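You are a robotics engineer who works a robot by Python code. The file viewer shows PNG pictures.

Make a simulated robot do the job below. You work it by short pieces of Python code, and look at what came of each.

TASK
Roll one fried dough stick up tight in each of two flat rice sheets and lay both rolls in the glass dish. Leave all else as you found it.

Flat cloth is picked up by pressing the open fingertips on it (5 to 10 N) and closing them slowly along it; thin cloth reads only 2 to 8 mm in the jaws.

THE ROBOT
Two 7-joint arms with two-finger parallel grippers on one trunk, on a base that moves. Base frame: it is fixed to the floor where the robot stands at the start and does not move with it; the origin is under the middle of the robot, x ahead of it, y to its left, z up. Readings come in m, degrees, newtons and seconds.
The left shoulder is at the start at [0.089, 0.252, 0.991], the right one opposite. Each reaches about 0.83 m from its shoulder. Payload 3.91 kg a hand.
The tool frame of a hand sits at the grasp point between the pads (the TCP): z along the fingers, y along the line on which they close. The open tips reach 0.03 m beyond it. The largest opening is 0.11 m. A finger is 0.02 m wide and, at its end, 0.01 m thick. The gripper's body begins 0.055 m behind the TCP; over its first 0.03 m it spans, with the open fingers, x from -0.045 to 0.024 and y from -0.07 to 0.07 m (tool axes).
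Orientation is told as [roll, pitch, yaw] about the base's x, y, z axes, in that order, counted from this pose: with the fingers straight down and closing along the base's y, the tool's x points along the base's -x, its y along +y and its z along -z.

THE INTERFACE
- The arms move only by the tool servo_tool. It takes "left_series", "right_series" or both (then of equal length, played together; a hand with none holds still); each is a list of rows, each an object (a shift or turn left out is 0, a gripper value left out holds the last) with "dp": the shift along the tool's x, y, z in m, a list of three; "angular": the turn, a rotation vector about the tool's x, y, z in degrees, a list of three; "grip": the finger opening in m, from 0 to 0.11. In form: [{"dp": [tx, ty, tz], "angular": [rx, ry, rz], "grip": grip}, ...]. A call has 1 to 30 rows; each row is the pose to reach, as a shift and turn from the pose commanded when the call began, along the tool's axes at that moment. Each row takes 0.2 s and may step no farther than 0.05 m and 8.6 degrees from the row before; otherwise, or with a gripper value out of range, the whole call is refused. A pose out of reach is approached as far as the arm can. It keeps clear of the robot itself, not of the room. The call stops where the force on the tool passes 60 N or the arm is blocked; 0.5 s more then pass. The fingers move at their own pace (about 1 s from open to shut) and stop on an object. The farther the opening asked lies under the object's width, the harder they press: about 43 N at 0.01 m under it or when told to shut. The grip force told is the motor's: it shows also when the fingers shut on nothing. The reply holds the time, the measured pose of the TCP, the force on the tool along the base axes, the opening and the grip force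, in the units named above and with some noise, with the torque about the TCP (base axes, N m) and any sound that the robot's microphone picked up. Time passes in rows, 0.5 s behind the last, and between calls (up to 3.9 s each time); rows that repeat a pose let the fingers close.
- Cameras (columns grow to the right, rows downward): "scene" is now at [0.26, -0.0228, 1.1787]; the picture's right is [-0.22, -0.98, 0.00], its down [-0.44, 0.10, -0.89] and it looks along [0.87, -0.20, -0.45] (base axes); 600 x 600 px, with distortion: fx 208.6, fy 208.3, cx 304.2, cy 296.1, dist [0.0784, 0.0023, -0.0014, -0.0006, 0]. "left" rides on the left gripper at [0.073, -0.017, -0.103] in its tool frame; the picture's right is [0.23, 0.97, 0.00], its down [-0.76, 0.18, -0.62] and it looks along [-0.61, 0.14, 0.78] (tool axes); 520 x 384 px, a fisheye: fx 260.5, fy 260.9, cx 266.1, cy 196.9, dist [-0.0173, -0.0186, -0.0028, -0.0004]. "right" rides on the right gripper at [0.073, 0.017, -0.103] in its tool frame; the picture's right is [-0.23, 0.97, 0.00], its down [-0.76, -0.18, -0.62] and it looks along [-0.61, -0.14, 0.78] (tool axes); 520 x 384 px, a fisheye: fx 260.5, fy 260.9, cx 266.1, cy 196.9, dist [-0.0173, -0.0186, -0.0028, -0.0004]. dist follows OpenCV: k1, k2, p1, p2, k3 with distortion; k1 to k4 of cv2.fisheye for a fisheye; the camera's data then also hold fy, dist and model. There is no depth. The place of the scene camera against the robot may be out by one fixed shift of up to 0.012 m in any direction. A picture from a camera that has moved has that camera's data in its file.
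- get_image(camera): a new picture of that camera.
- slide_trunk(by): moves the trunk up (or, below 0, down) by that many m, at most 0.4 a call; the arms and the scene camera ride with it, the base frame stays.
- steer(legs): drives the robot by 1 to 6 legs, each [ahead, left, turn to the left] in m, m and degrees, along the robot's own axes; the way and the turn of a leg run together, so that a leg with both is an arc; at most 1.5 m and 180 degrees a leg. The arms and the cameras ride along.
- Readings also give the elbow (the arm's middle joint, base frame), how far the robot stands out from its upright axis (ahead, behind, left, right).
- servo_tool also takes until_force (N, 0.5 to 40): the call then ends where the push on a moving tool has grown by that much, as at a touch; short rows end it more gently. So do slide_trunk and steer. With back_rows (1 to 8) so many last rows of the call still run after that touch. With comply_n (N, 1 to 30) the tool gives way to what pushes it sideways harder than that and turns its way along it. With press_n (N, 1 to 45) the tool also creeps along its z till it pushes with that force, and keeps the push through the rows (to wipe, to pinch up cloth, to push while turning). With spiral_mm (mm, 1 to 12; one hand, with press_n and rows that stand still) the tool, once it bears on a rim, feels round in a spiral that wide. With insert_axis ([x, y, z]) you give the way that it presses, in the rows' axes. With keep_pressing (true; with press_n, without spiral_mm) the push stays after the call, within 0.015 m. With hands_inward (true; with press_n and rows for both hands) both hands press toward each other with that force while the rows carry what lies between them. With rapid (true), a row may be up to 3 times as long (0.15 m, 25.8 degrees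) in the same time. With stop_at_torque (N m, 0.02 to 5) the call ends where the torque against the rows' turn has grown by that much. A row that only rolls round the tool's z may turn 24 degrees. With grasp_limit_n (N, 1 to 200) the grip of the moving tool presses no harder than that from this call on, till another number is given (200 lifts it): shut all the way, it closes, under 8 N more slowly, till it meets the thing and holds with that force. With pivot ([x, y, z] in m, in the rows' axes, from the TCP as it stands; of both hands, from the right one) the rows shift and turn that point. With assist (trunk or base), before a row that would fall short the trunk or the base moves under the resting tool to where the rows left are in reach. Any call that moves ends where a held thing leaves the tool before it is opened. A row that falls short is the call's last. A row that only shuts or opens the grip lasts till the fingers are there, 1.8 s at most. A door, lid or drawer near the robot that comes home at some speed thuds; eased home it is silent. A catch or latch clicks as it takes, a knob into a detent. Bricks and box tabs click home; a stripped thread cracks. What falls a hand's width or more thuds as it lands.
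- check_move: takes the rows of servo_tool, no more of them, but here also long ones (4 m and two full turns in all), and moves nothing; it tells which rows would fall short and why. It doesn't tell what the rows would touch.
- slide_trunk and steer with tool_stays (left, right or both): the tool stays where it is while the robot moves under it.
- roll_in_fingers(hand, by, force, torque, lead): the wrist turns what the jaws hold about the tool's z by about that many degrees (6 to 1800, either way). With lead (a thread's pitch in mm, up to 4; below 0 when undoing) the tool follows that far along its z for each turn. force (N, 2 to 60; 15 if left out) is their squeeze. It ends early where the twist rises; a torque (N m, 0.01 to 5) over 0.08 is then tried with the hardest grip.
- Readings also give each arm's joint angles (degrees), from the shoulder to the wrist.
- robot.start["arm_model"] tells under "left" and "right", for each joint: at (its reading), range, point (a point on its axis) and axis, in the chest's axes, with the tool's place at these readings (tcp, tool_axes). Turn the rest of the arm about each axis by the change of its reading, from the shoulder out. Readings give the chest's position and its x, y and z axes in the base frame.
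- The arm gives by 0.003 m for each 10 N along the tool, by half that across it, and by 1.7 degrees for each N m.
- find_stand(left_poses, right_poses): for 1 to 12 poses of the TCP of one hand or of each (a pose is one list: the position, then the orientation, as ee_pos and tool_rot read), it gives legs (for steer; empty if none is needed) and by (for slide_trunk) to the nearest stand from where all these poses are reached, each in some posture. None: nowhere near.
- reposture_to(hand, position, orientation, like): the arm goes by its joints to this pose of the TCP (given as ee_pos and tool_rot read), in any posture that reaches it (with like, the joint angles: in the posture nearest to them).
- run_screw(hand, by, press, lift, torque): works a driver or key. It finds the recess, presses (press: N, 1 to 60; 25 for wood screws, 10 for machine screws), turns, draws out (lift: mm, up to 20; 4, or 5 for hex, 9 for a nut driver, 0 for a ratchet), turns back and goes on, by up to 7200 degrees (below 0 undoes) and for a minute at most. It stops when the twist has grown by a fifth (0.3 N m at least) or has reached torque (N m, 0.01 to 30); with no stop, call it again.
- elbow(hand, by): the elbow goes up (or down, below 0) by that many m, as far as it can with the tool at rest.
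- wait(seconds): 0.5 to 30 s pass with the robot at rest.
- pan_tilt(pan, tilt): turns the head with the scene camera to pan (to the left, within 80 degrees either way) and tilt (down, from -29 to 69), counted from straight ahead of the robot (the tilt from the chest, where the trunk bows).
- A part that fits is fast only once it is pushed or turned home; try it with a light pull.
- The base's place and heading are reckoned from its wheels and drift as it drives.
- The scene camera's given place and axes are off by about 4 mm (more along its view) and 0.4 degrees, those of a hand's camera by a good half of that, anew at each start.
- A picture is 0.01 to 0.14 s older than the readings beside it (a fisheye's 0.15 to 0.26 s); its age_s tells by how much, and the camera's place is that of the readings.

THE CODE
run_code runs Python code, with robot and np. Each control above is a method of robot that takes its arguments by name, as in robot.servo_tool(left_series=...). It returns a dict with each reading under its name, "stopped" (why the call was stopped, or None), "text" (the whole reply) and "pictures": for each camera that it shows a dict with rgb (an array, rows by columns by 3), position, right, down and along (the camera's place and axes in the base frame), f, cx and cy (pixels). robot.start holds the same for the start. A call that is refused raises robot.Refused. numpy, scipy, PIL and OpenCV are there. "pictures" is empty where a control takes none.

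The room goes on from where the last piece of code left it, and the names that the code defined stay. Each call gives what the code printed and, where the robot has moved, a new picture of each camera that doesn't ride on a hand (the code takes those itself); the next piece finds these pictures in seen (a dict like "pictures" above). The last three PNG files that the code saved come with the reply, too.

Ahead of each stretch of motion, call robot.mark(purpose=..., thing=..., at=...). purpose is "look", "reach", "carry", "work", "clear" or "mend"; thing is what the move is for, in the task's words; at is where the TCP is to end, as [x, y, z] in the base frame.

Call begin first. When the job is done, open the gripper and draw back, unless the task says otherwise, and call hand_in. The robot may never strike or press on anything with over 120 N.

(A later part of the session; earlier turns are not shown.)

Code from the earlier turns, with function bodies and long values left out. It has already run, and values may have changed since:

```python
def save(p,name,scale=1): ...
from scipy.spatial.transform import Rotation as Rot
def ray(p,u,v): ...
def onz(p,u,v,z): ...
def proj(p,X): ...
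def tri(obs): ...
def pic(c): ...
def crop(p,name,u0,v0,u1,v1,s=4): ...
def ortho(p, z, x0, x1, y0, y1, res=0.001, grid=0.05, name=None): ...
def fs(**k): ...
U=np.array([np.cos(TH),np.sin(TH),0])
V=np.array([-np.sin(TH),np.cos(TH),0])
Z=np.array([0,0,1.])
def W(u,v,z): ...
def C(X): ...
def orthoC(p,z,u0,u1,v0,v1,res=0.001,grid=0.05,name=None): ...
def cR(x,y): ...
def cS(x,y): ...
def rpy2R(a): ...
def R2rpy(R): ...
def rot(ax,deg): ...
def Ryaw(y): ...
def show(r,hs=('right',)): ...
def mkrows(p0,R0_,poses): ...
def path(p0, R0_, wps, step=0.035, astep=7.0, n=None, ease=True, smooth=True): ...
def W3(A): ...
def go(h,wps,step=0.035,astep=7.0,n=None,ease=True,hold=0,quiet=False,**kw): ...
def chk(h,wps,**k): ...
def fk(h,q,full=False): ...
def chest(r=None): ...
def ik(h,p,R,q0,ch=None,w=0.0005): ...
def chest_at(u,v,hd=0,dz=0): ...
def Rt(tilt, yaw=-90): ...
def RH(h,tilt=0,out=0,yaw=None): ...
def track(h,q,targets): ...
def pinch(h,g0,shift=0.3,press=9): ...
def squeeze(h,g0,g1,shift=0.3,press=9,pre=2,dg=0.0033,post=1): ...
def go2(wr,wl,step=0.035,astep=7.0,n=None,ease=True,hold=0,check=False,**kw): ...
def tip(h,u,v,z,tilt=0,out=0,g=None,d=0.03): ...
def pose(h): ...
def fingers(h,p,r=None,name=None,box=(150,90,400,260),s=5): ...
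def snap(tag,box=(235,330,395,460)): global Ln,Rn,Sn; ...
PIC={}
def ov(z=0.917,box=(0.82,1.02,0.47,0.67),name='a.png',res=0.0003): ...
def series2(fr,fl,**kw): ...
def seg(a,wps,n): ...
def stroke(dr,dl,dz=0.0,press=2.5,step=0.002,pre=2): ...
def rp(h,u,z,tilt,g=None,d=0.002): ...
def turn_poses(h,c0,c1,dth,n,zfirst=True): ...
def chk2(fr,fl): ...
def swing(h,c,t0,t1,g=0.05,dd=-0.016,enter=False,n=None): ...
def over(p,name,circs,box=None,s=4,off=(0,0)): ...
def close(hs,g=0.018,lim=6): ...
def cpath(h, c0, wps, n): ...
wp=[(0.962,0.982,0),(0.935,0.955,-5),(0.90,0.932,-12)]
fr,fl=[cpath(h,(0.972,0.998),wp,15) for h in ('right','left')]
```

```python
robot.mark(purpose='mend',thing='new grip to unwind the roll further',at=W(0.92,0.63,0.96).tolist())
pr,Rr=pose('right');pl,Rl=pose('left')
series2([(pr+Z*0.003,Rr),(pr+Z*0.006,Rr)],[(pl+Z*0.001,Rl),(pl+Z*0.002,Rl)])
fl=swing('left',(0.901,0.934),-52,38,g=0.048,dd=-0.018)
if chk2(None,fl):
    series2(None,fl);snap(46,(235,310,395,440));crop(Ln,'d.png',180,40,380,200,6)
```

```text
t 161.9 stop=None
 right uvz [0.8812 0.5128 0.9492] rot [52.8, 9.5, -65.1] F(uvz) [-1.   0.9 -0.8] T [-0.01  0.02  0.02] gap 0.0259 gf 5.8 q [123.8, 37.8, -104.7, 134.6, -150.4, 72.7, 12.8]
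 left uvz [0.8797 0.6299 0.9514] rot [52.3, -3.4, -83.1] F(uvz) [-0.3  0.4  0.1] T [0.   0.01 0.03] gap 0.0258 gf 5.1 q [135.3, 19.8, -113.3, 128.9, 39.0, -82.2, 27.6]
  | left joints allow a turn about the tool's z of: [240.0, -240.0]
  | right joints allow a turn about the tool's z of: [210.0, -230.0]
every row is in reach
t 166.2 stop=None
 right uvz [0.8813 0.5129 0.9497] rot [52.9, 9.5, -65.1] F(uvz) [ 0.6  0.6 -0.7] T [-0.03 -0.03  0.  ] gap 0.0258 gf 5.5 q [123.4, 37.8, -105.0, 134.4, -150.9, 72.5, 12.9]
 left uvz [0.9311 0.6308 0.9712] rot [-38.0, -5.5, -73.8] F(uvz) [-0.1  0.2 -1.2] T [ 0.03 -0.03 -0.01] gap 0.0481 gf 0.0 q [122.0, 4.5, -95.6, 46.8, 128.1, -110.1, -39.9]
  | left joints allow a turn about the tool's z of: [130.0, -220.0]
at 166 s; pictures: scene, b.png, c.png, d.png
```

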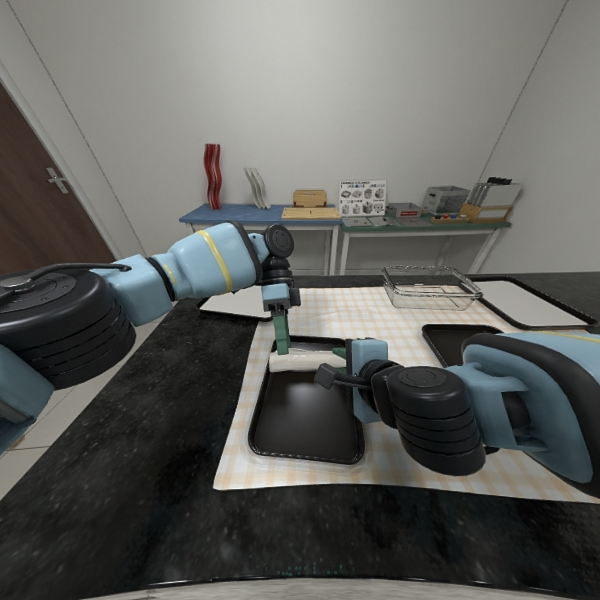

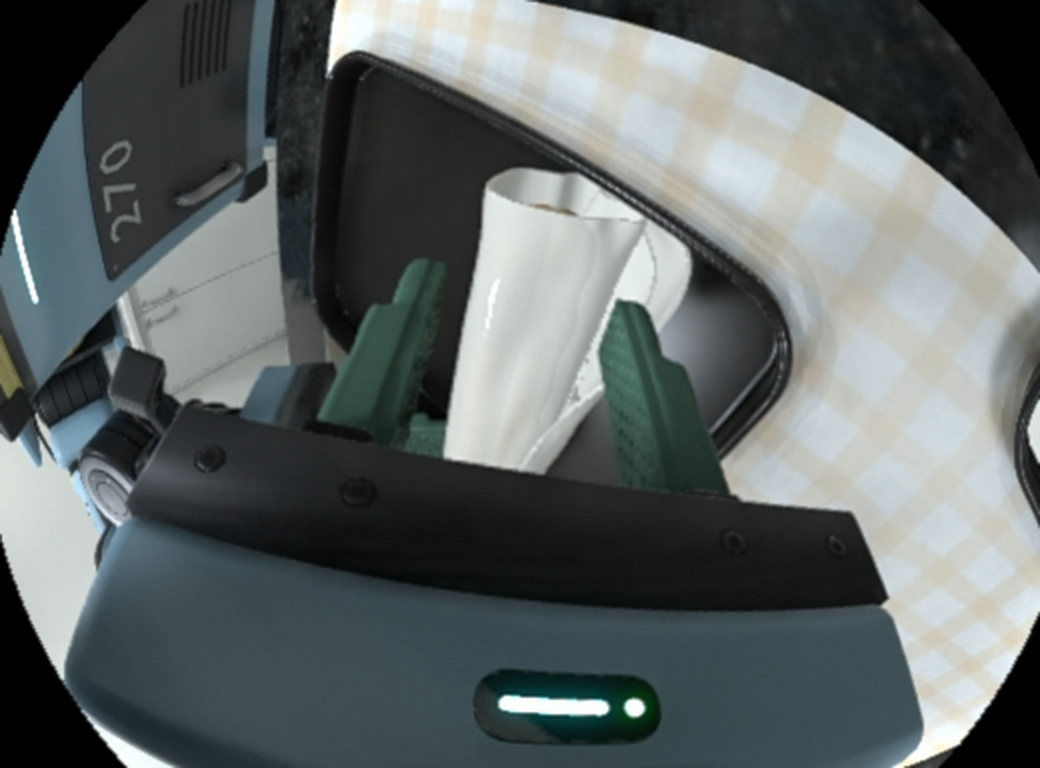

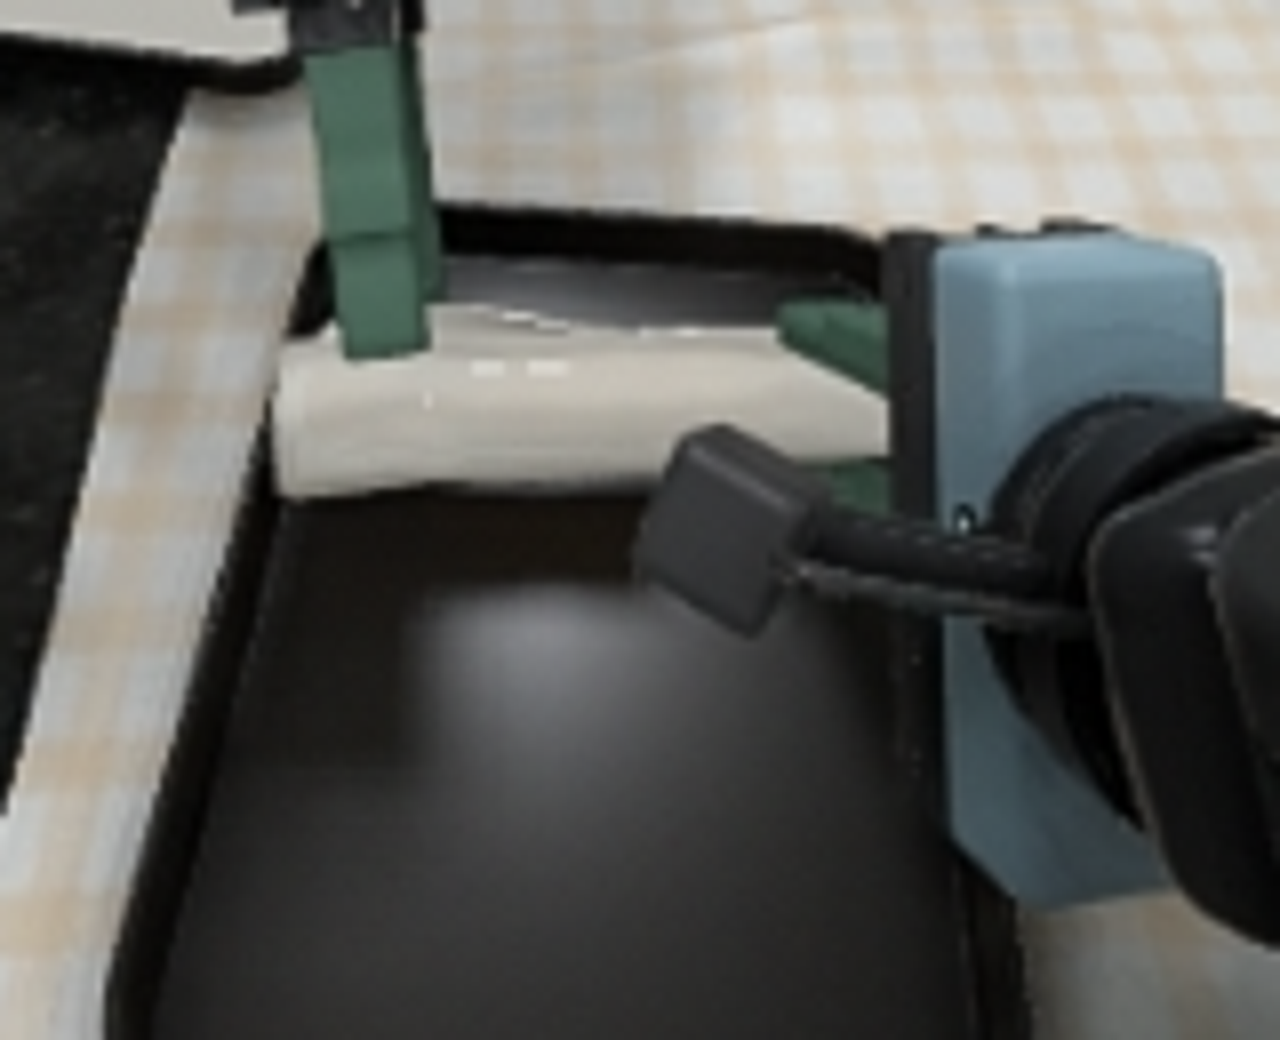

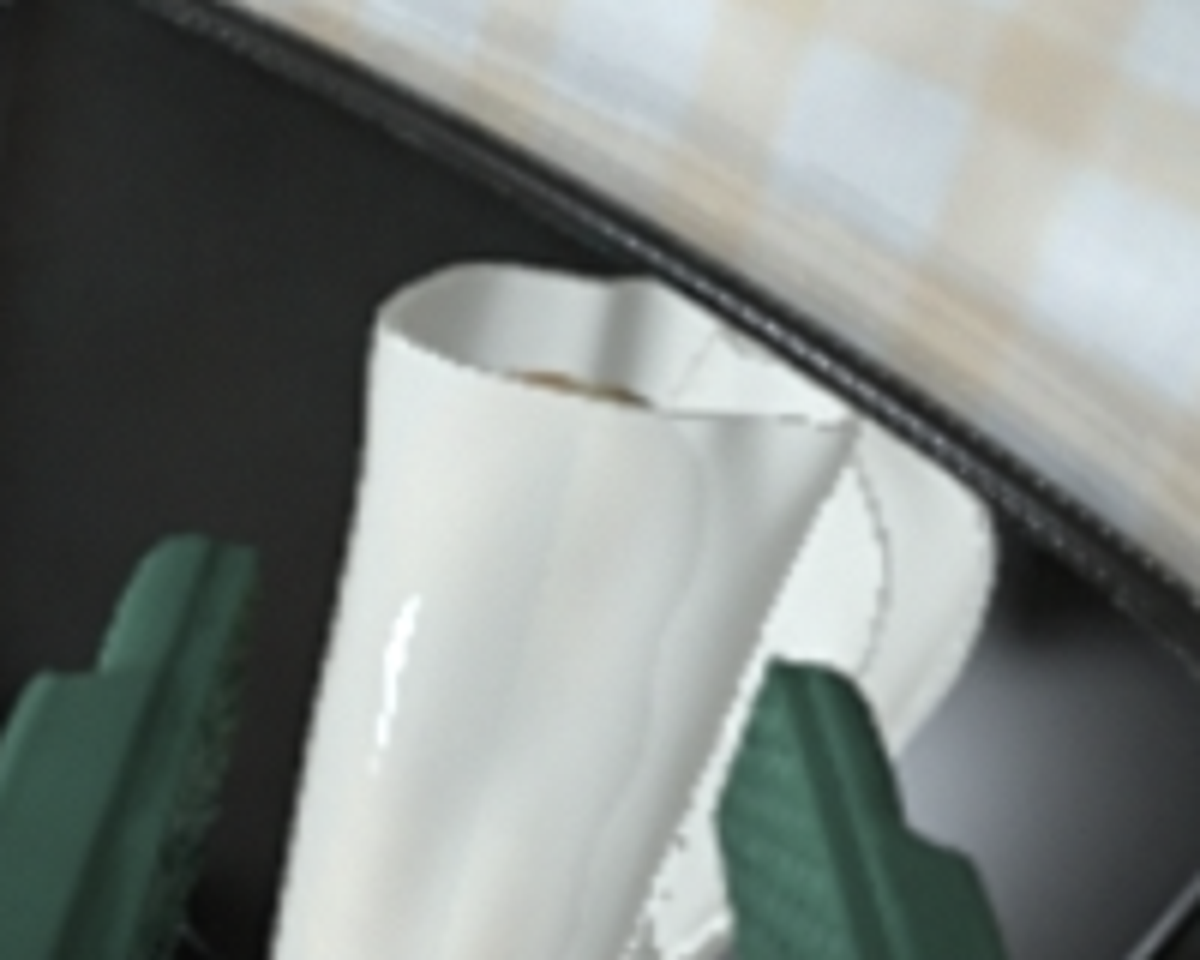

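```python
over(Ln,'a.png',[(0.901,0.627,0.934,0.017,(255,0,0)),(0.901,0.657,0.934,0.017,(0,0,255)),(0.901,0.56,0.934,0.017,(0,160,0))],off=(-4,0))
orthoC(Ln,0.907,0.84,1.02,0.50,0.68,0.0002,0.01,'b.png');save(Rn,'c.png',2)
```

```text
at 166 s; pictures: a.png, b.png, c.png
```

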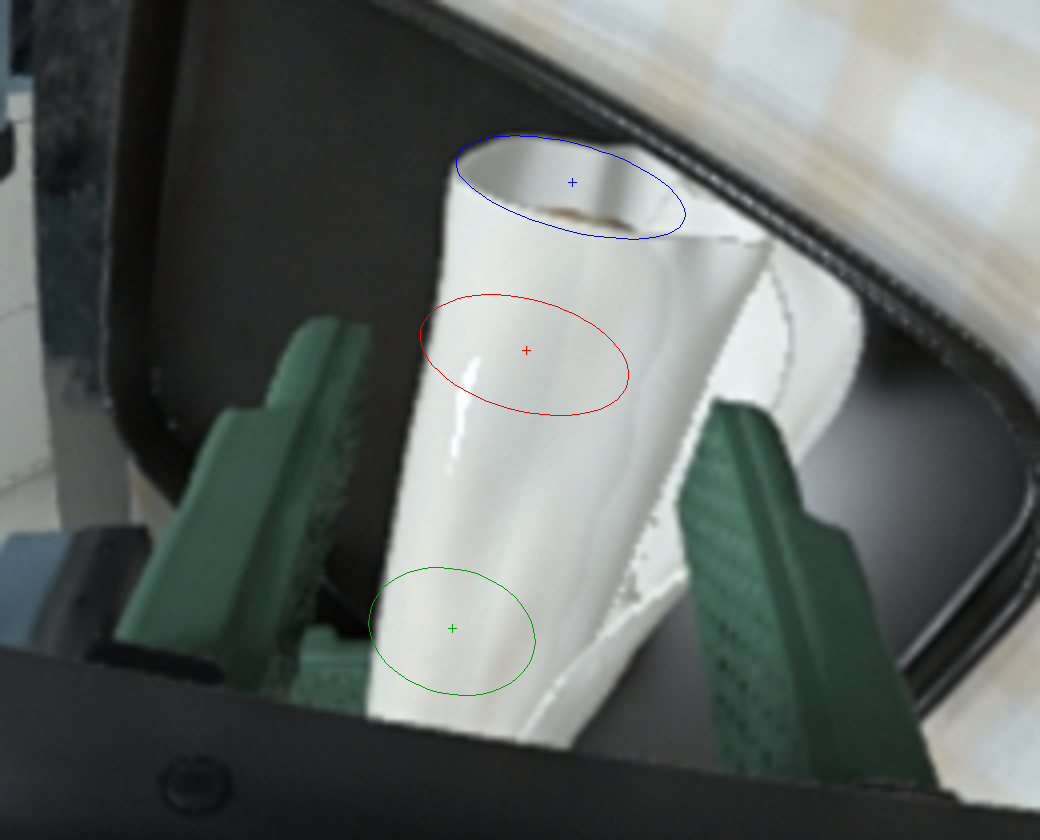

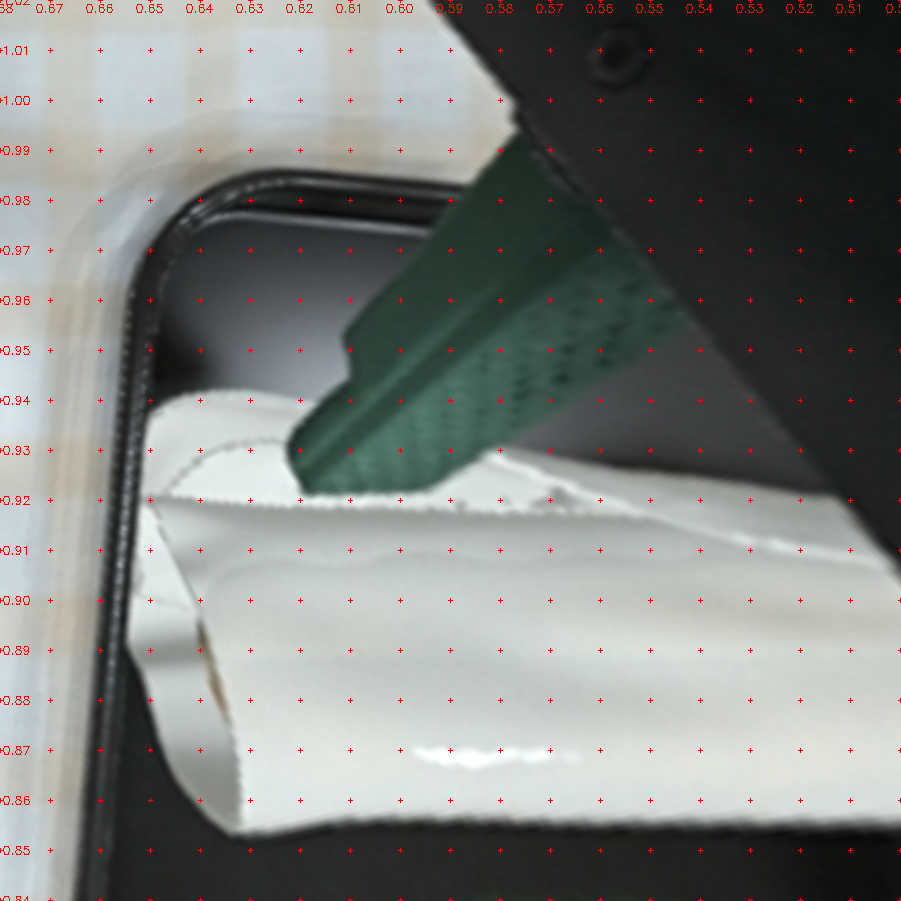

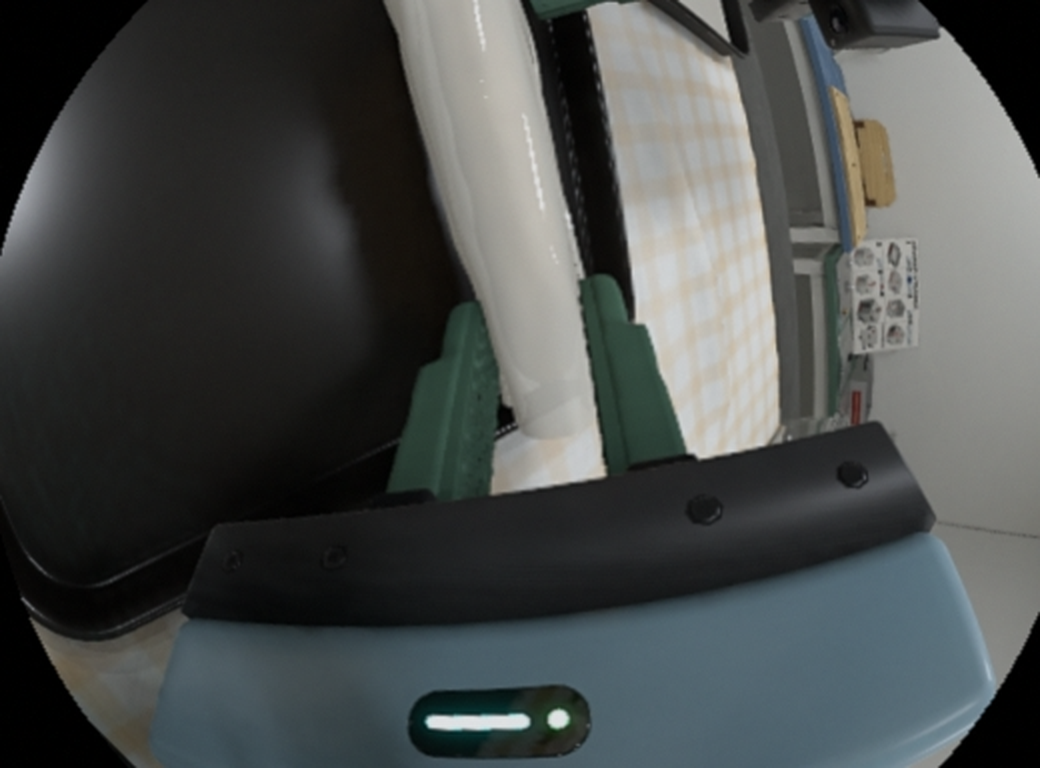

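```python
series2(None,seg(pose('left'),[rp('left',0.904,0.932,38,0.049,0.002)],4))
close(('left',))
p0,R0_=pose('left')
fr=swing('right',(0.902,0.934),-52,38,g=0.048,dd=-0.018)
fl=[(p0+(-U*0.002+Z*0.002)*min(1,(k+1)/3),R0_) for k in range(len(fr))]
if chk2(fr,fl):
    series2(fr,fl);snap(47,(235,310,395,440))
    over(Rn,'d.png',[(0.902,0.521,0.934,0.017,(255,0,0)),(0.902,0.49,0.934,0.017,(0,0,255)),(0.902,0.58,0.934,0.017,(0,160,0))],box=(130,0,400,260))
```

```text
t 167.2 stop=None
 right uvz [0.8814 0.5129 0.9495] rot [52.8, 9.5, -65.1] F(uvz) [0.  1.  0.1] T [-0.03  0.03  0.03] gap 0.0258 gf 5.7 q [123.4, 37.8, -105.0, 134.4, -150.9, 72.5, 12.8]
 left uvz [0.9194 0.631  0.9532] rot [-38.2, -5.5, -73.2] F(uvz) [-0.3  0.4 -0.9] T [ 0.01 -0.    0.04] gap 0.0481 gf 0.1 q [120.3, 7.2, -95.4, 53.0, 127.5, -106.6, -37.1]
  | left joints allow a turn about the tool's z of: [140.0, -220.0]
t 168.2 stop=None
 left uvz [0.9194 0.6306 0.952 ] rot [-38.4, -5.5, -73.1] F(uvz) [-0.2  0.1  0.3] T [-0.02  0.02 -0.04] gap 0.0386 gf 10.2 q [120.2, 6.9, -95.3, 52.3, 127.6, -107.0, -37.3]
  | left joints allow a turn about the tool's z of: [140.0, -220.0]
every row is in reach
t 172.2 stop=None
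 right uvz [0.9295 0.5139 0.969 ] rot [-39.4, 12.8, -87.8] F(uvz) [0.1 1.  0.4] T [ 0.03 -0.02  0.01] gap 0.0477 gf 0.0 q [120.0, 15.1, -91.1, 56.7, -50.2, 105.4, -38.3]
 left uvz [0.9169 0.6307 0.9538] rot [-38.4, -5.4, -73.1] F(uvz) [ 0.3  0.4 -0.1] T [0.04 0.   0.04] gap 0.0385 gf 5.5 q [120.9, 7.2, -95.5, 53.3, 128.2, -106.9, -36.7]
  | left joints allow a turn about the tool's z of: [140.0, -220.0]
  | right joints allow a turn about the tool's z of: [230.0, -140.0]
at 172 s; pictures: scene, b.png, c.png, d.png
```

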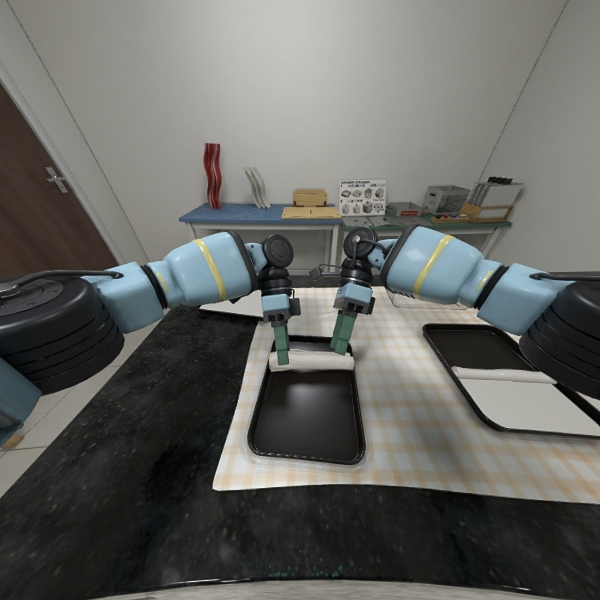

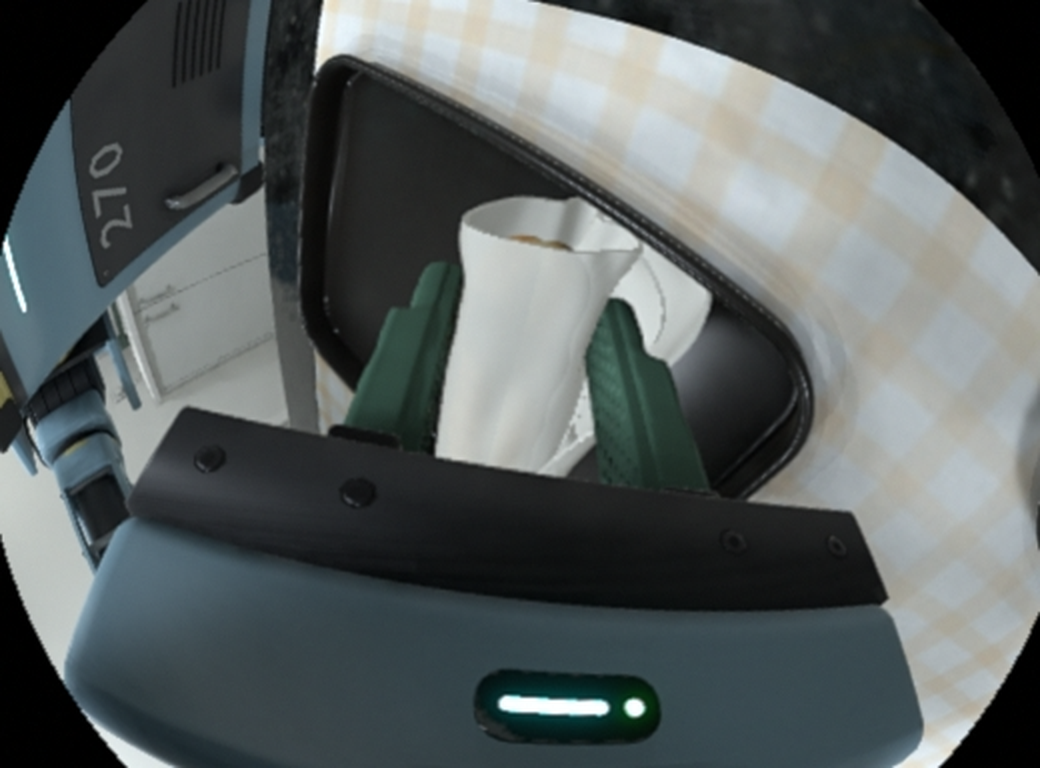

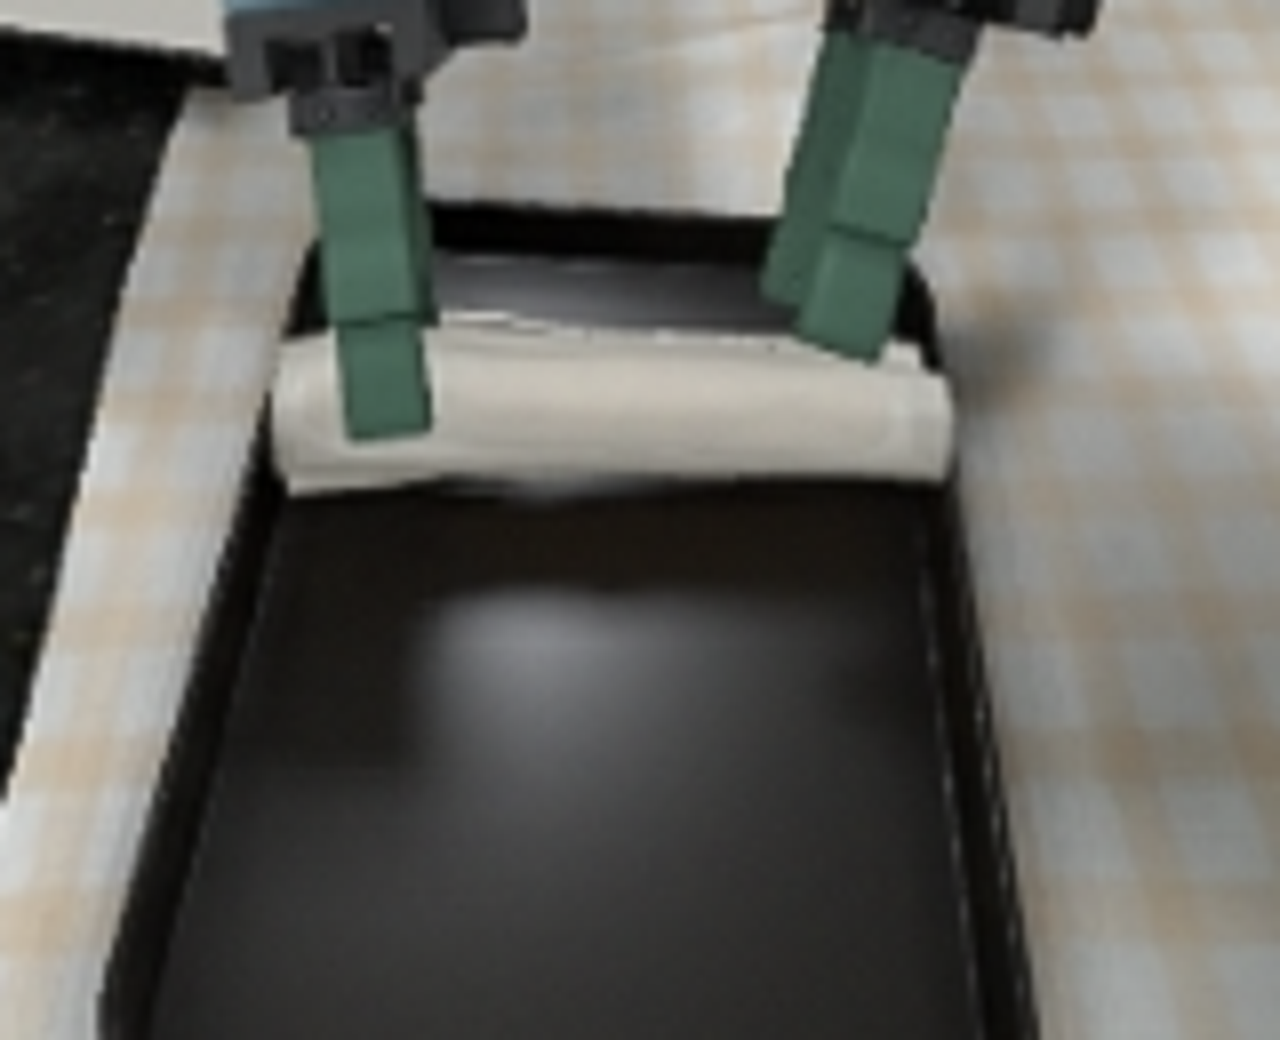

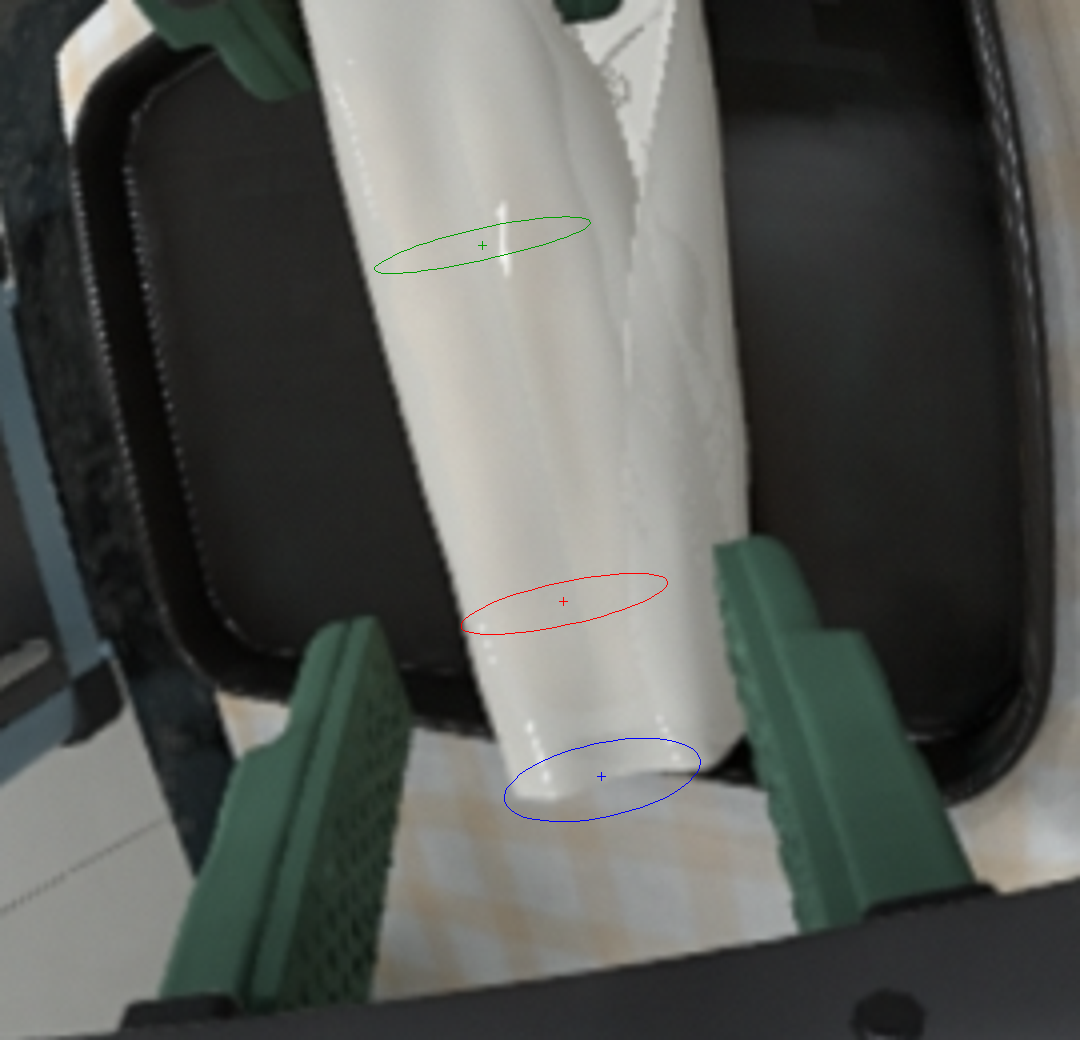

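```python
L46=PIC[46][1]
def cam_fix(p,du=4,dv=0):
    q=dict(p);q['cx']=p['cx']-du;q['cy']=p['cy']-dv;return q
# edge as seen in left picture 46 (points on z=0.907 plane) -> pixels
eL=[proj(L46,W(u,v,0.907))[0] for u,v in [(0.93,0.583),(0.924,0.568),(0.918,0.553),(0.913,0.538),(0.910,0.52),(0.908,0.505)]]
eR=np.array([(130+x/4,y/4) for x,y in [(672,0),(655,100),(640,200),(628,320),(627,420),(632,520),(645,620),(665,725)]])
from scipy.interpolate import interp1d
fR=interp1d(np.arange(len(eR)),eR,axis=0)
for a in eL:
    best=min((tri([(cam_fix(L46),*a),(Rn,*fR(t))]) for t in np.linspace(0,len(eR)-1,140)),key=lambda x:sum(x[1]))
    print(C(best[0]),np.round(best[1],1))
crop(Rn,'a.png',200,0,340,210,6)
```

```text
[0.9388 0.6027 0.9269] [0.1 0.2]
[0.934  0.5909 0.9279] [0.1 0.1]
[0.9294 0.5794 0.9289] [0.1 0.1]
[0.9257 0.5681 0.9299] [0.2 0.2]
[0.9251 0.5583 0.9338] [0. 0.]
[0.9247 0.5498 0.9363] [0. 0.]
at 172 s; pictures: a.png
```

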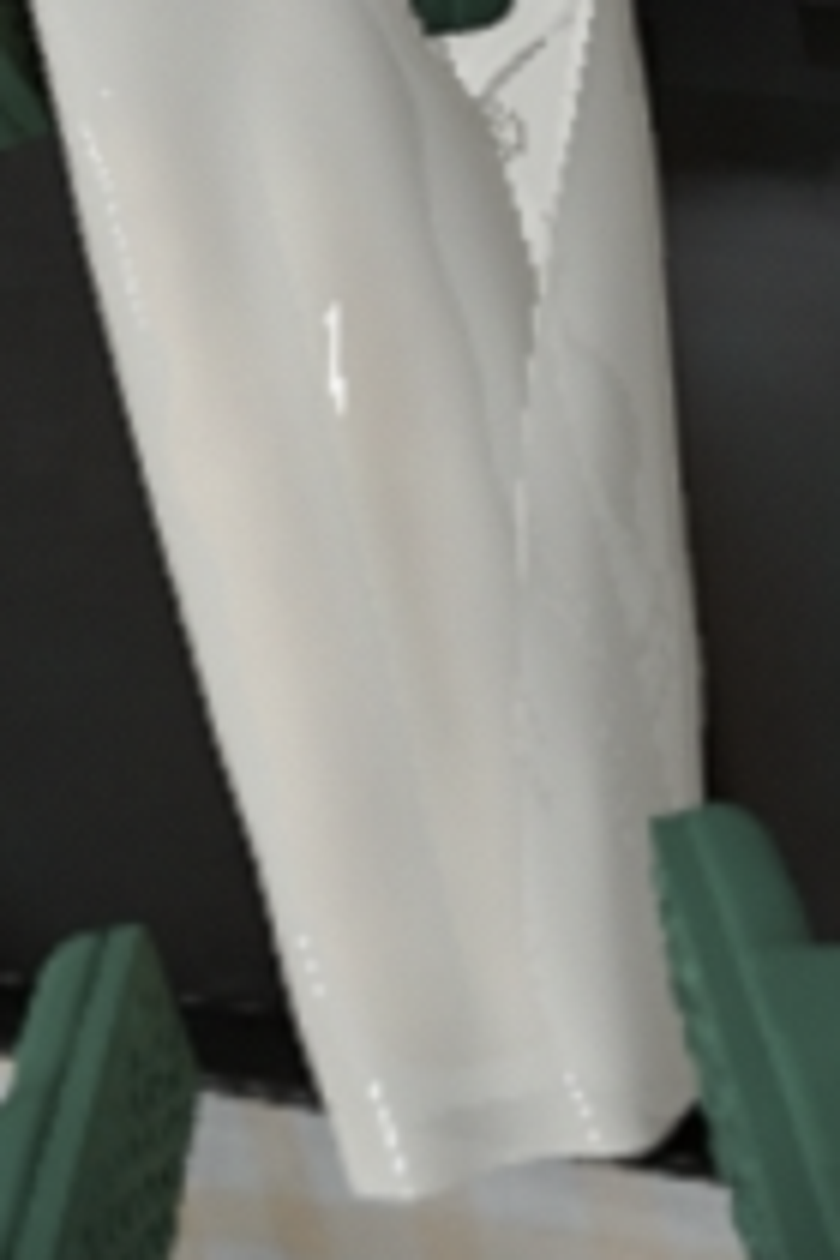

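```python
series2(seg(pose('right'),[rp('right',0.899,0.930,12,0.046,-0.016),rp('right',0.899,0.930,12,0.046,0.001)],7),None)
close(('right',))
snap(48,(235,310,395,440));save(Rn,'e.png',2)
robot.mark(purpose='mend',thing='unwind the roll to shorten the inner flap',at=W(0.86,0.574,0.95).tolist())
fr=cpath('right',(0.899,0.930),[(0.893,0.934,-20),(0.879,0.936,-66)],13)
fl=cpath('left',(0.902,0.934),[(0.895,0.935,-20),(0.879,0.936,-66)],13)
if chk2(fr,fl):
    series2(fr,fl);snap(49,(235,310,395,440))
```

```text
t 174.0 stop=None
 right uvz [0.9045 0.5083 0.9593] rot [-12.5, 15.4, -81.1] F(uvz) [0.7 0.  1.2] T [ 0.02 -0.01  0.01] gap 0.045 gf 0.2 q [124.7, 28.9, -93.5, 90.1, -66.9, 81.5, -29.4]
 left uvz [0.9167 0.6304 0.9538] rot [-38.4, -5.4, -73.1] F(uvz) [-0.1 -0.1 -0.8] T [-0.   -0.05 -0.03] gap 0.0385 gf 5.8 q [120.8, 7.2, -95.6, 53.2, 128.2, -106.8, -36.8]
  | right joints allow a turn about the tool's z of: [230.0, -140.0]
t 174.9 stop=None
 right uvz [0.9046 0.5084 0.9595] rot [-12.5, 15.4, -81.1] F(uvz) [-0.8 -0.7  0.6] T [ 0.01 -0.05  0.02] gap 0.0367 gf 5.8 q [124.7, 28.9, -93.5, 90.1, -67.0, 81.5, -29.4]
  | right joints allow a turn about the tool's z of: [230.0, -140.0]
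every row is in reach
t 177.5 stop=stopped in row 11 (right hand): the held thing left the tool; the commanded pose is now the measured one
 right uvz [0.866  0.5098 0.9571] rot [38.3, 12.5, -67.9] F(uvz) [-0.1 -0.1 -1.2] T [ 0.01 -0.    0.02] gap 0.0169 gf 0.1 q [130.8, 38.8, -102.8, 132.5, -126.9, 67.4, 8.2]
 left uvz [0.8807 0.6307 0.9619] rot [11.7, -7.1, -78.8] F(uvz) [ 0.2  0.2 -0.5] T [ 0.01 -0.04  0.08] gap 0.0388 gf 6.7 q [136.5, 23.9, -102.8, 108.5, 92.2, -71.3, -5.3]
  | left joints allow a turn about the tool's z of: [160.0, -180.0]
  | right joints allow a turn about the tool's z of: [220.0, -220.0]
  | stopped in row 11 (right hand): the held thing left the tool; the commanded pose is now the measured one
at 178 s; pictures: scene, a.png, b.png, c.png
```

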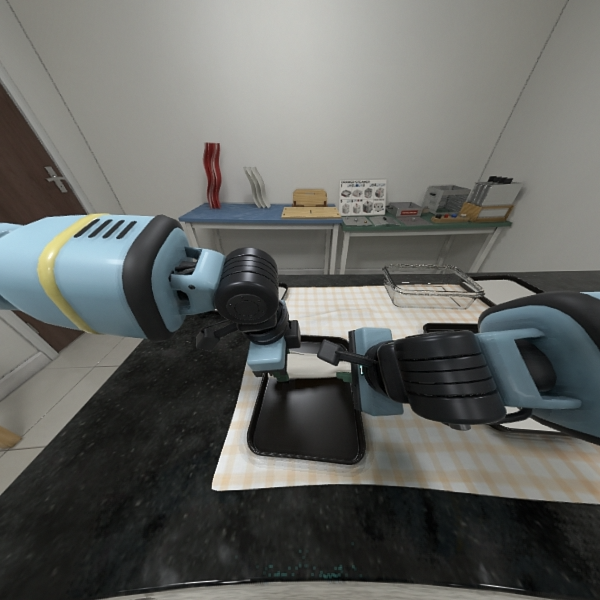

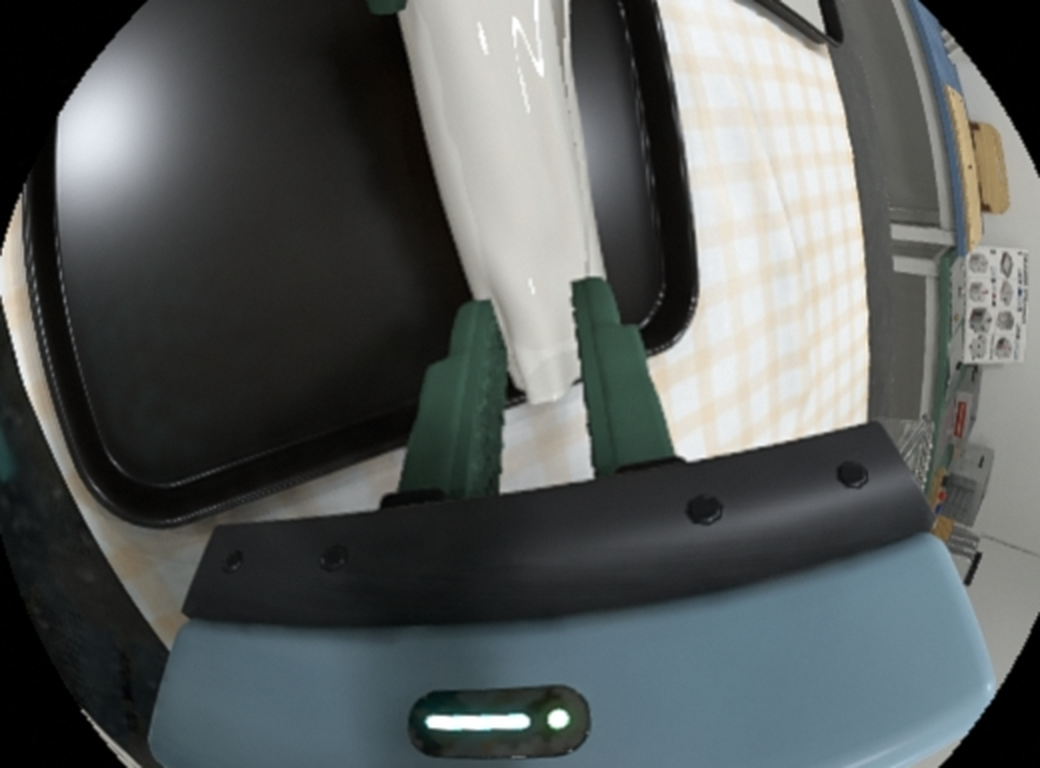

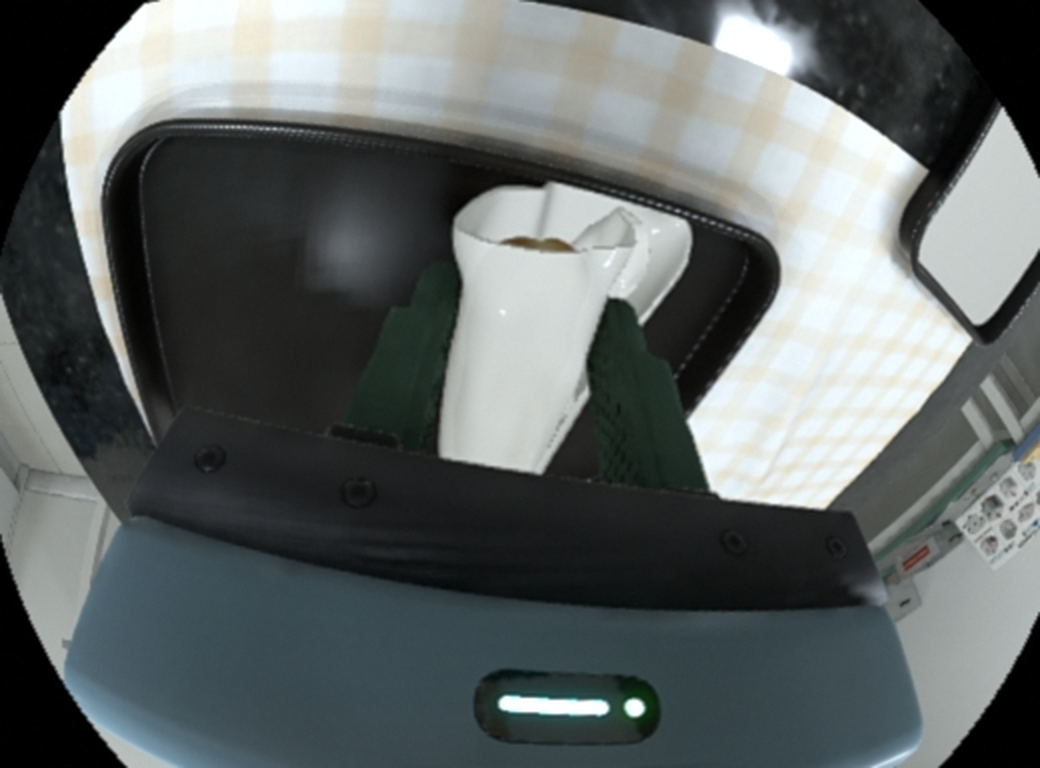

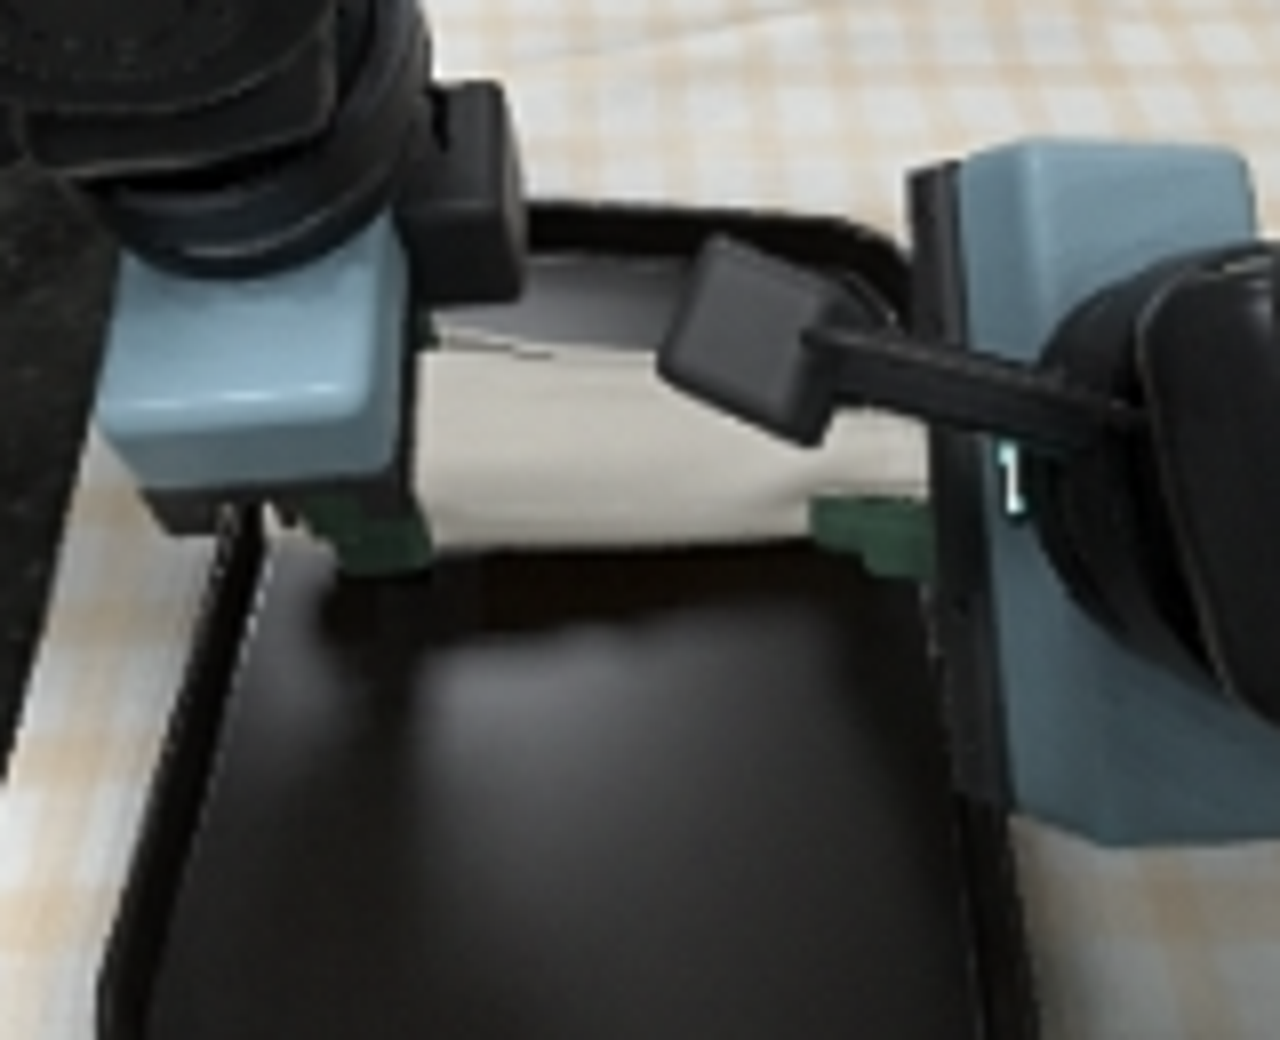

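```python
crop(Ln,'a.png',205,70,365,190,8)
crop(PIC[48][1],'b.png',205,70,365,190,8)
crop(PIC[48][0],'c.png',170,0,370,230,5)
```

```text
at 178 s; pictures: a.png, b.png, c.png
```

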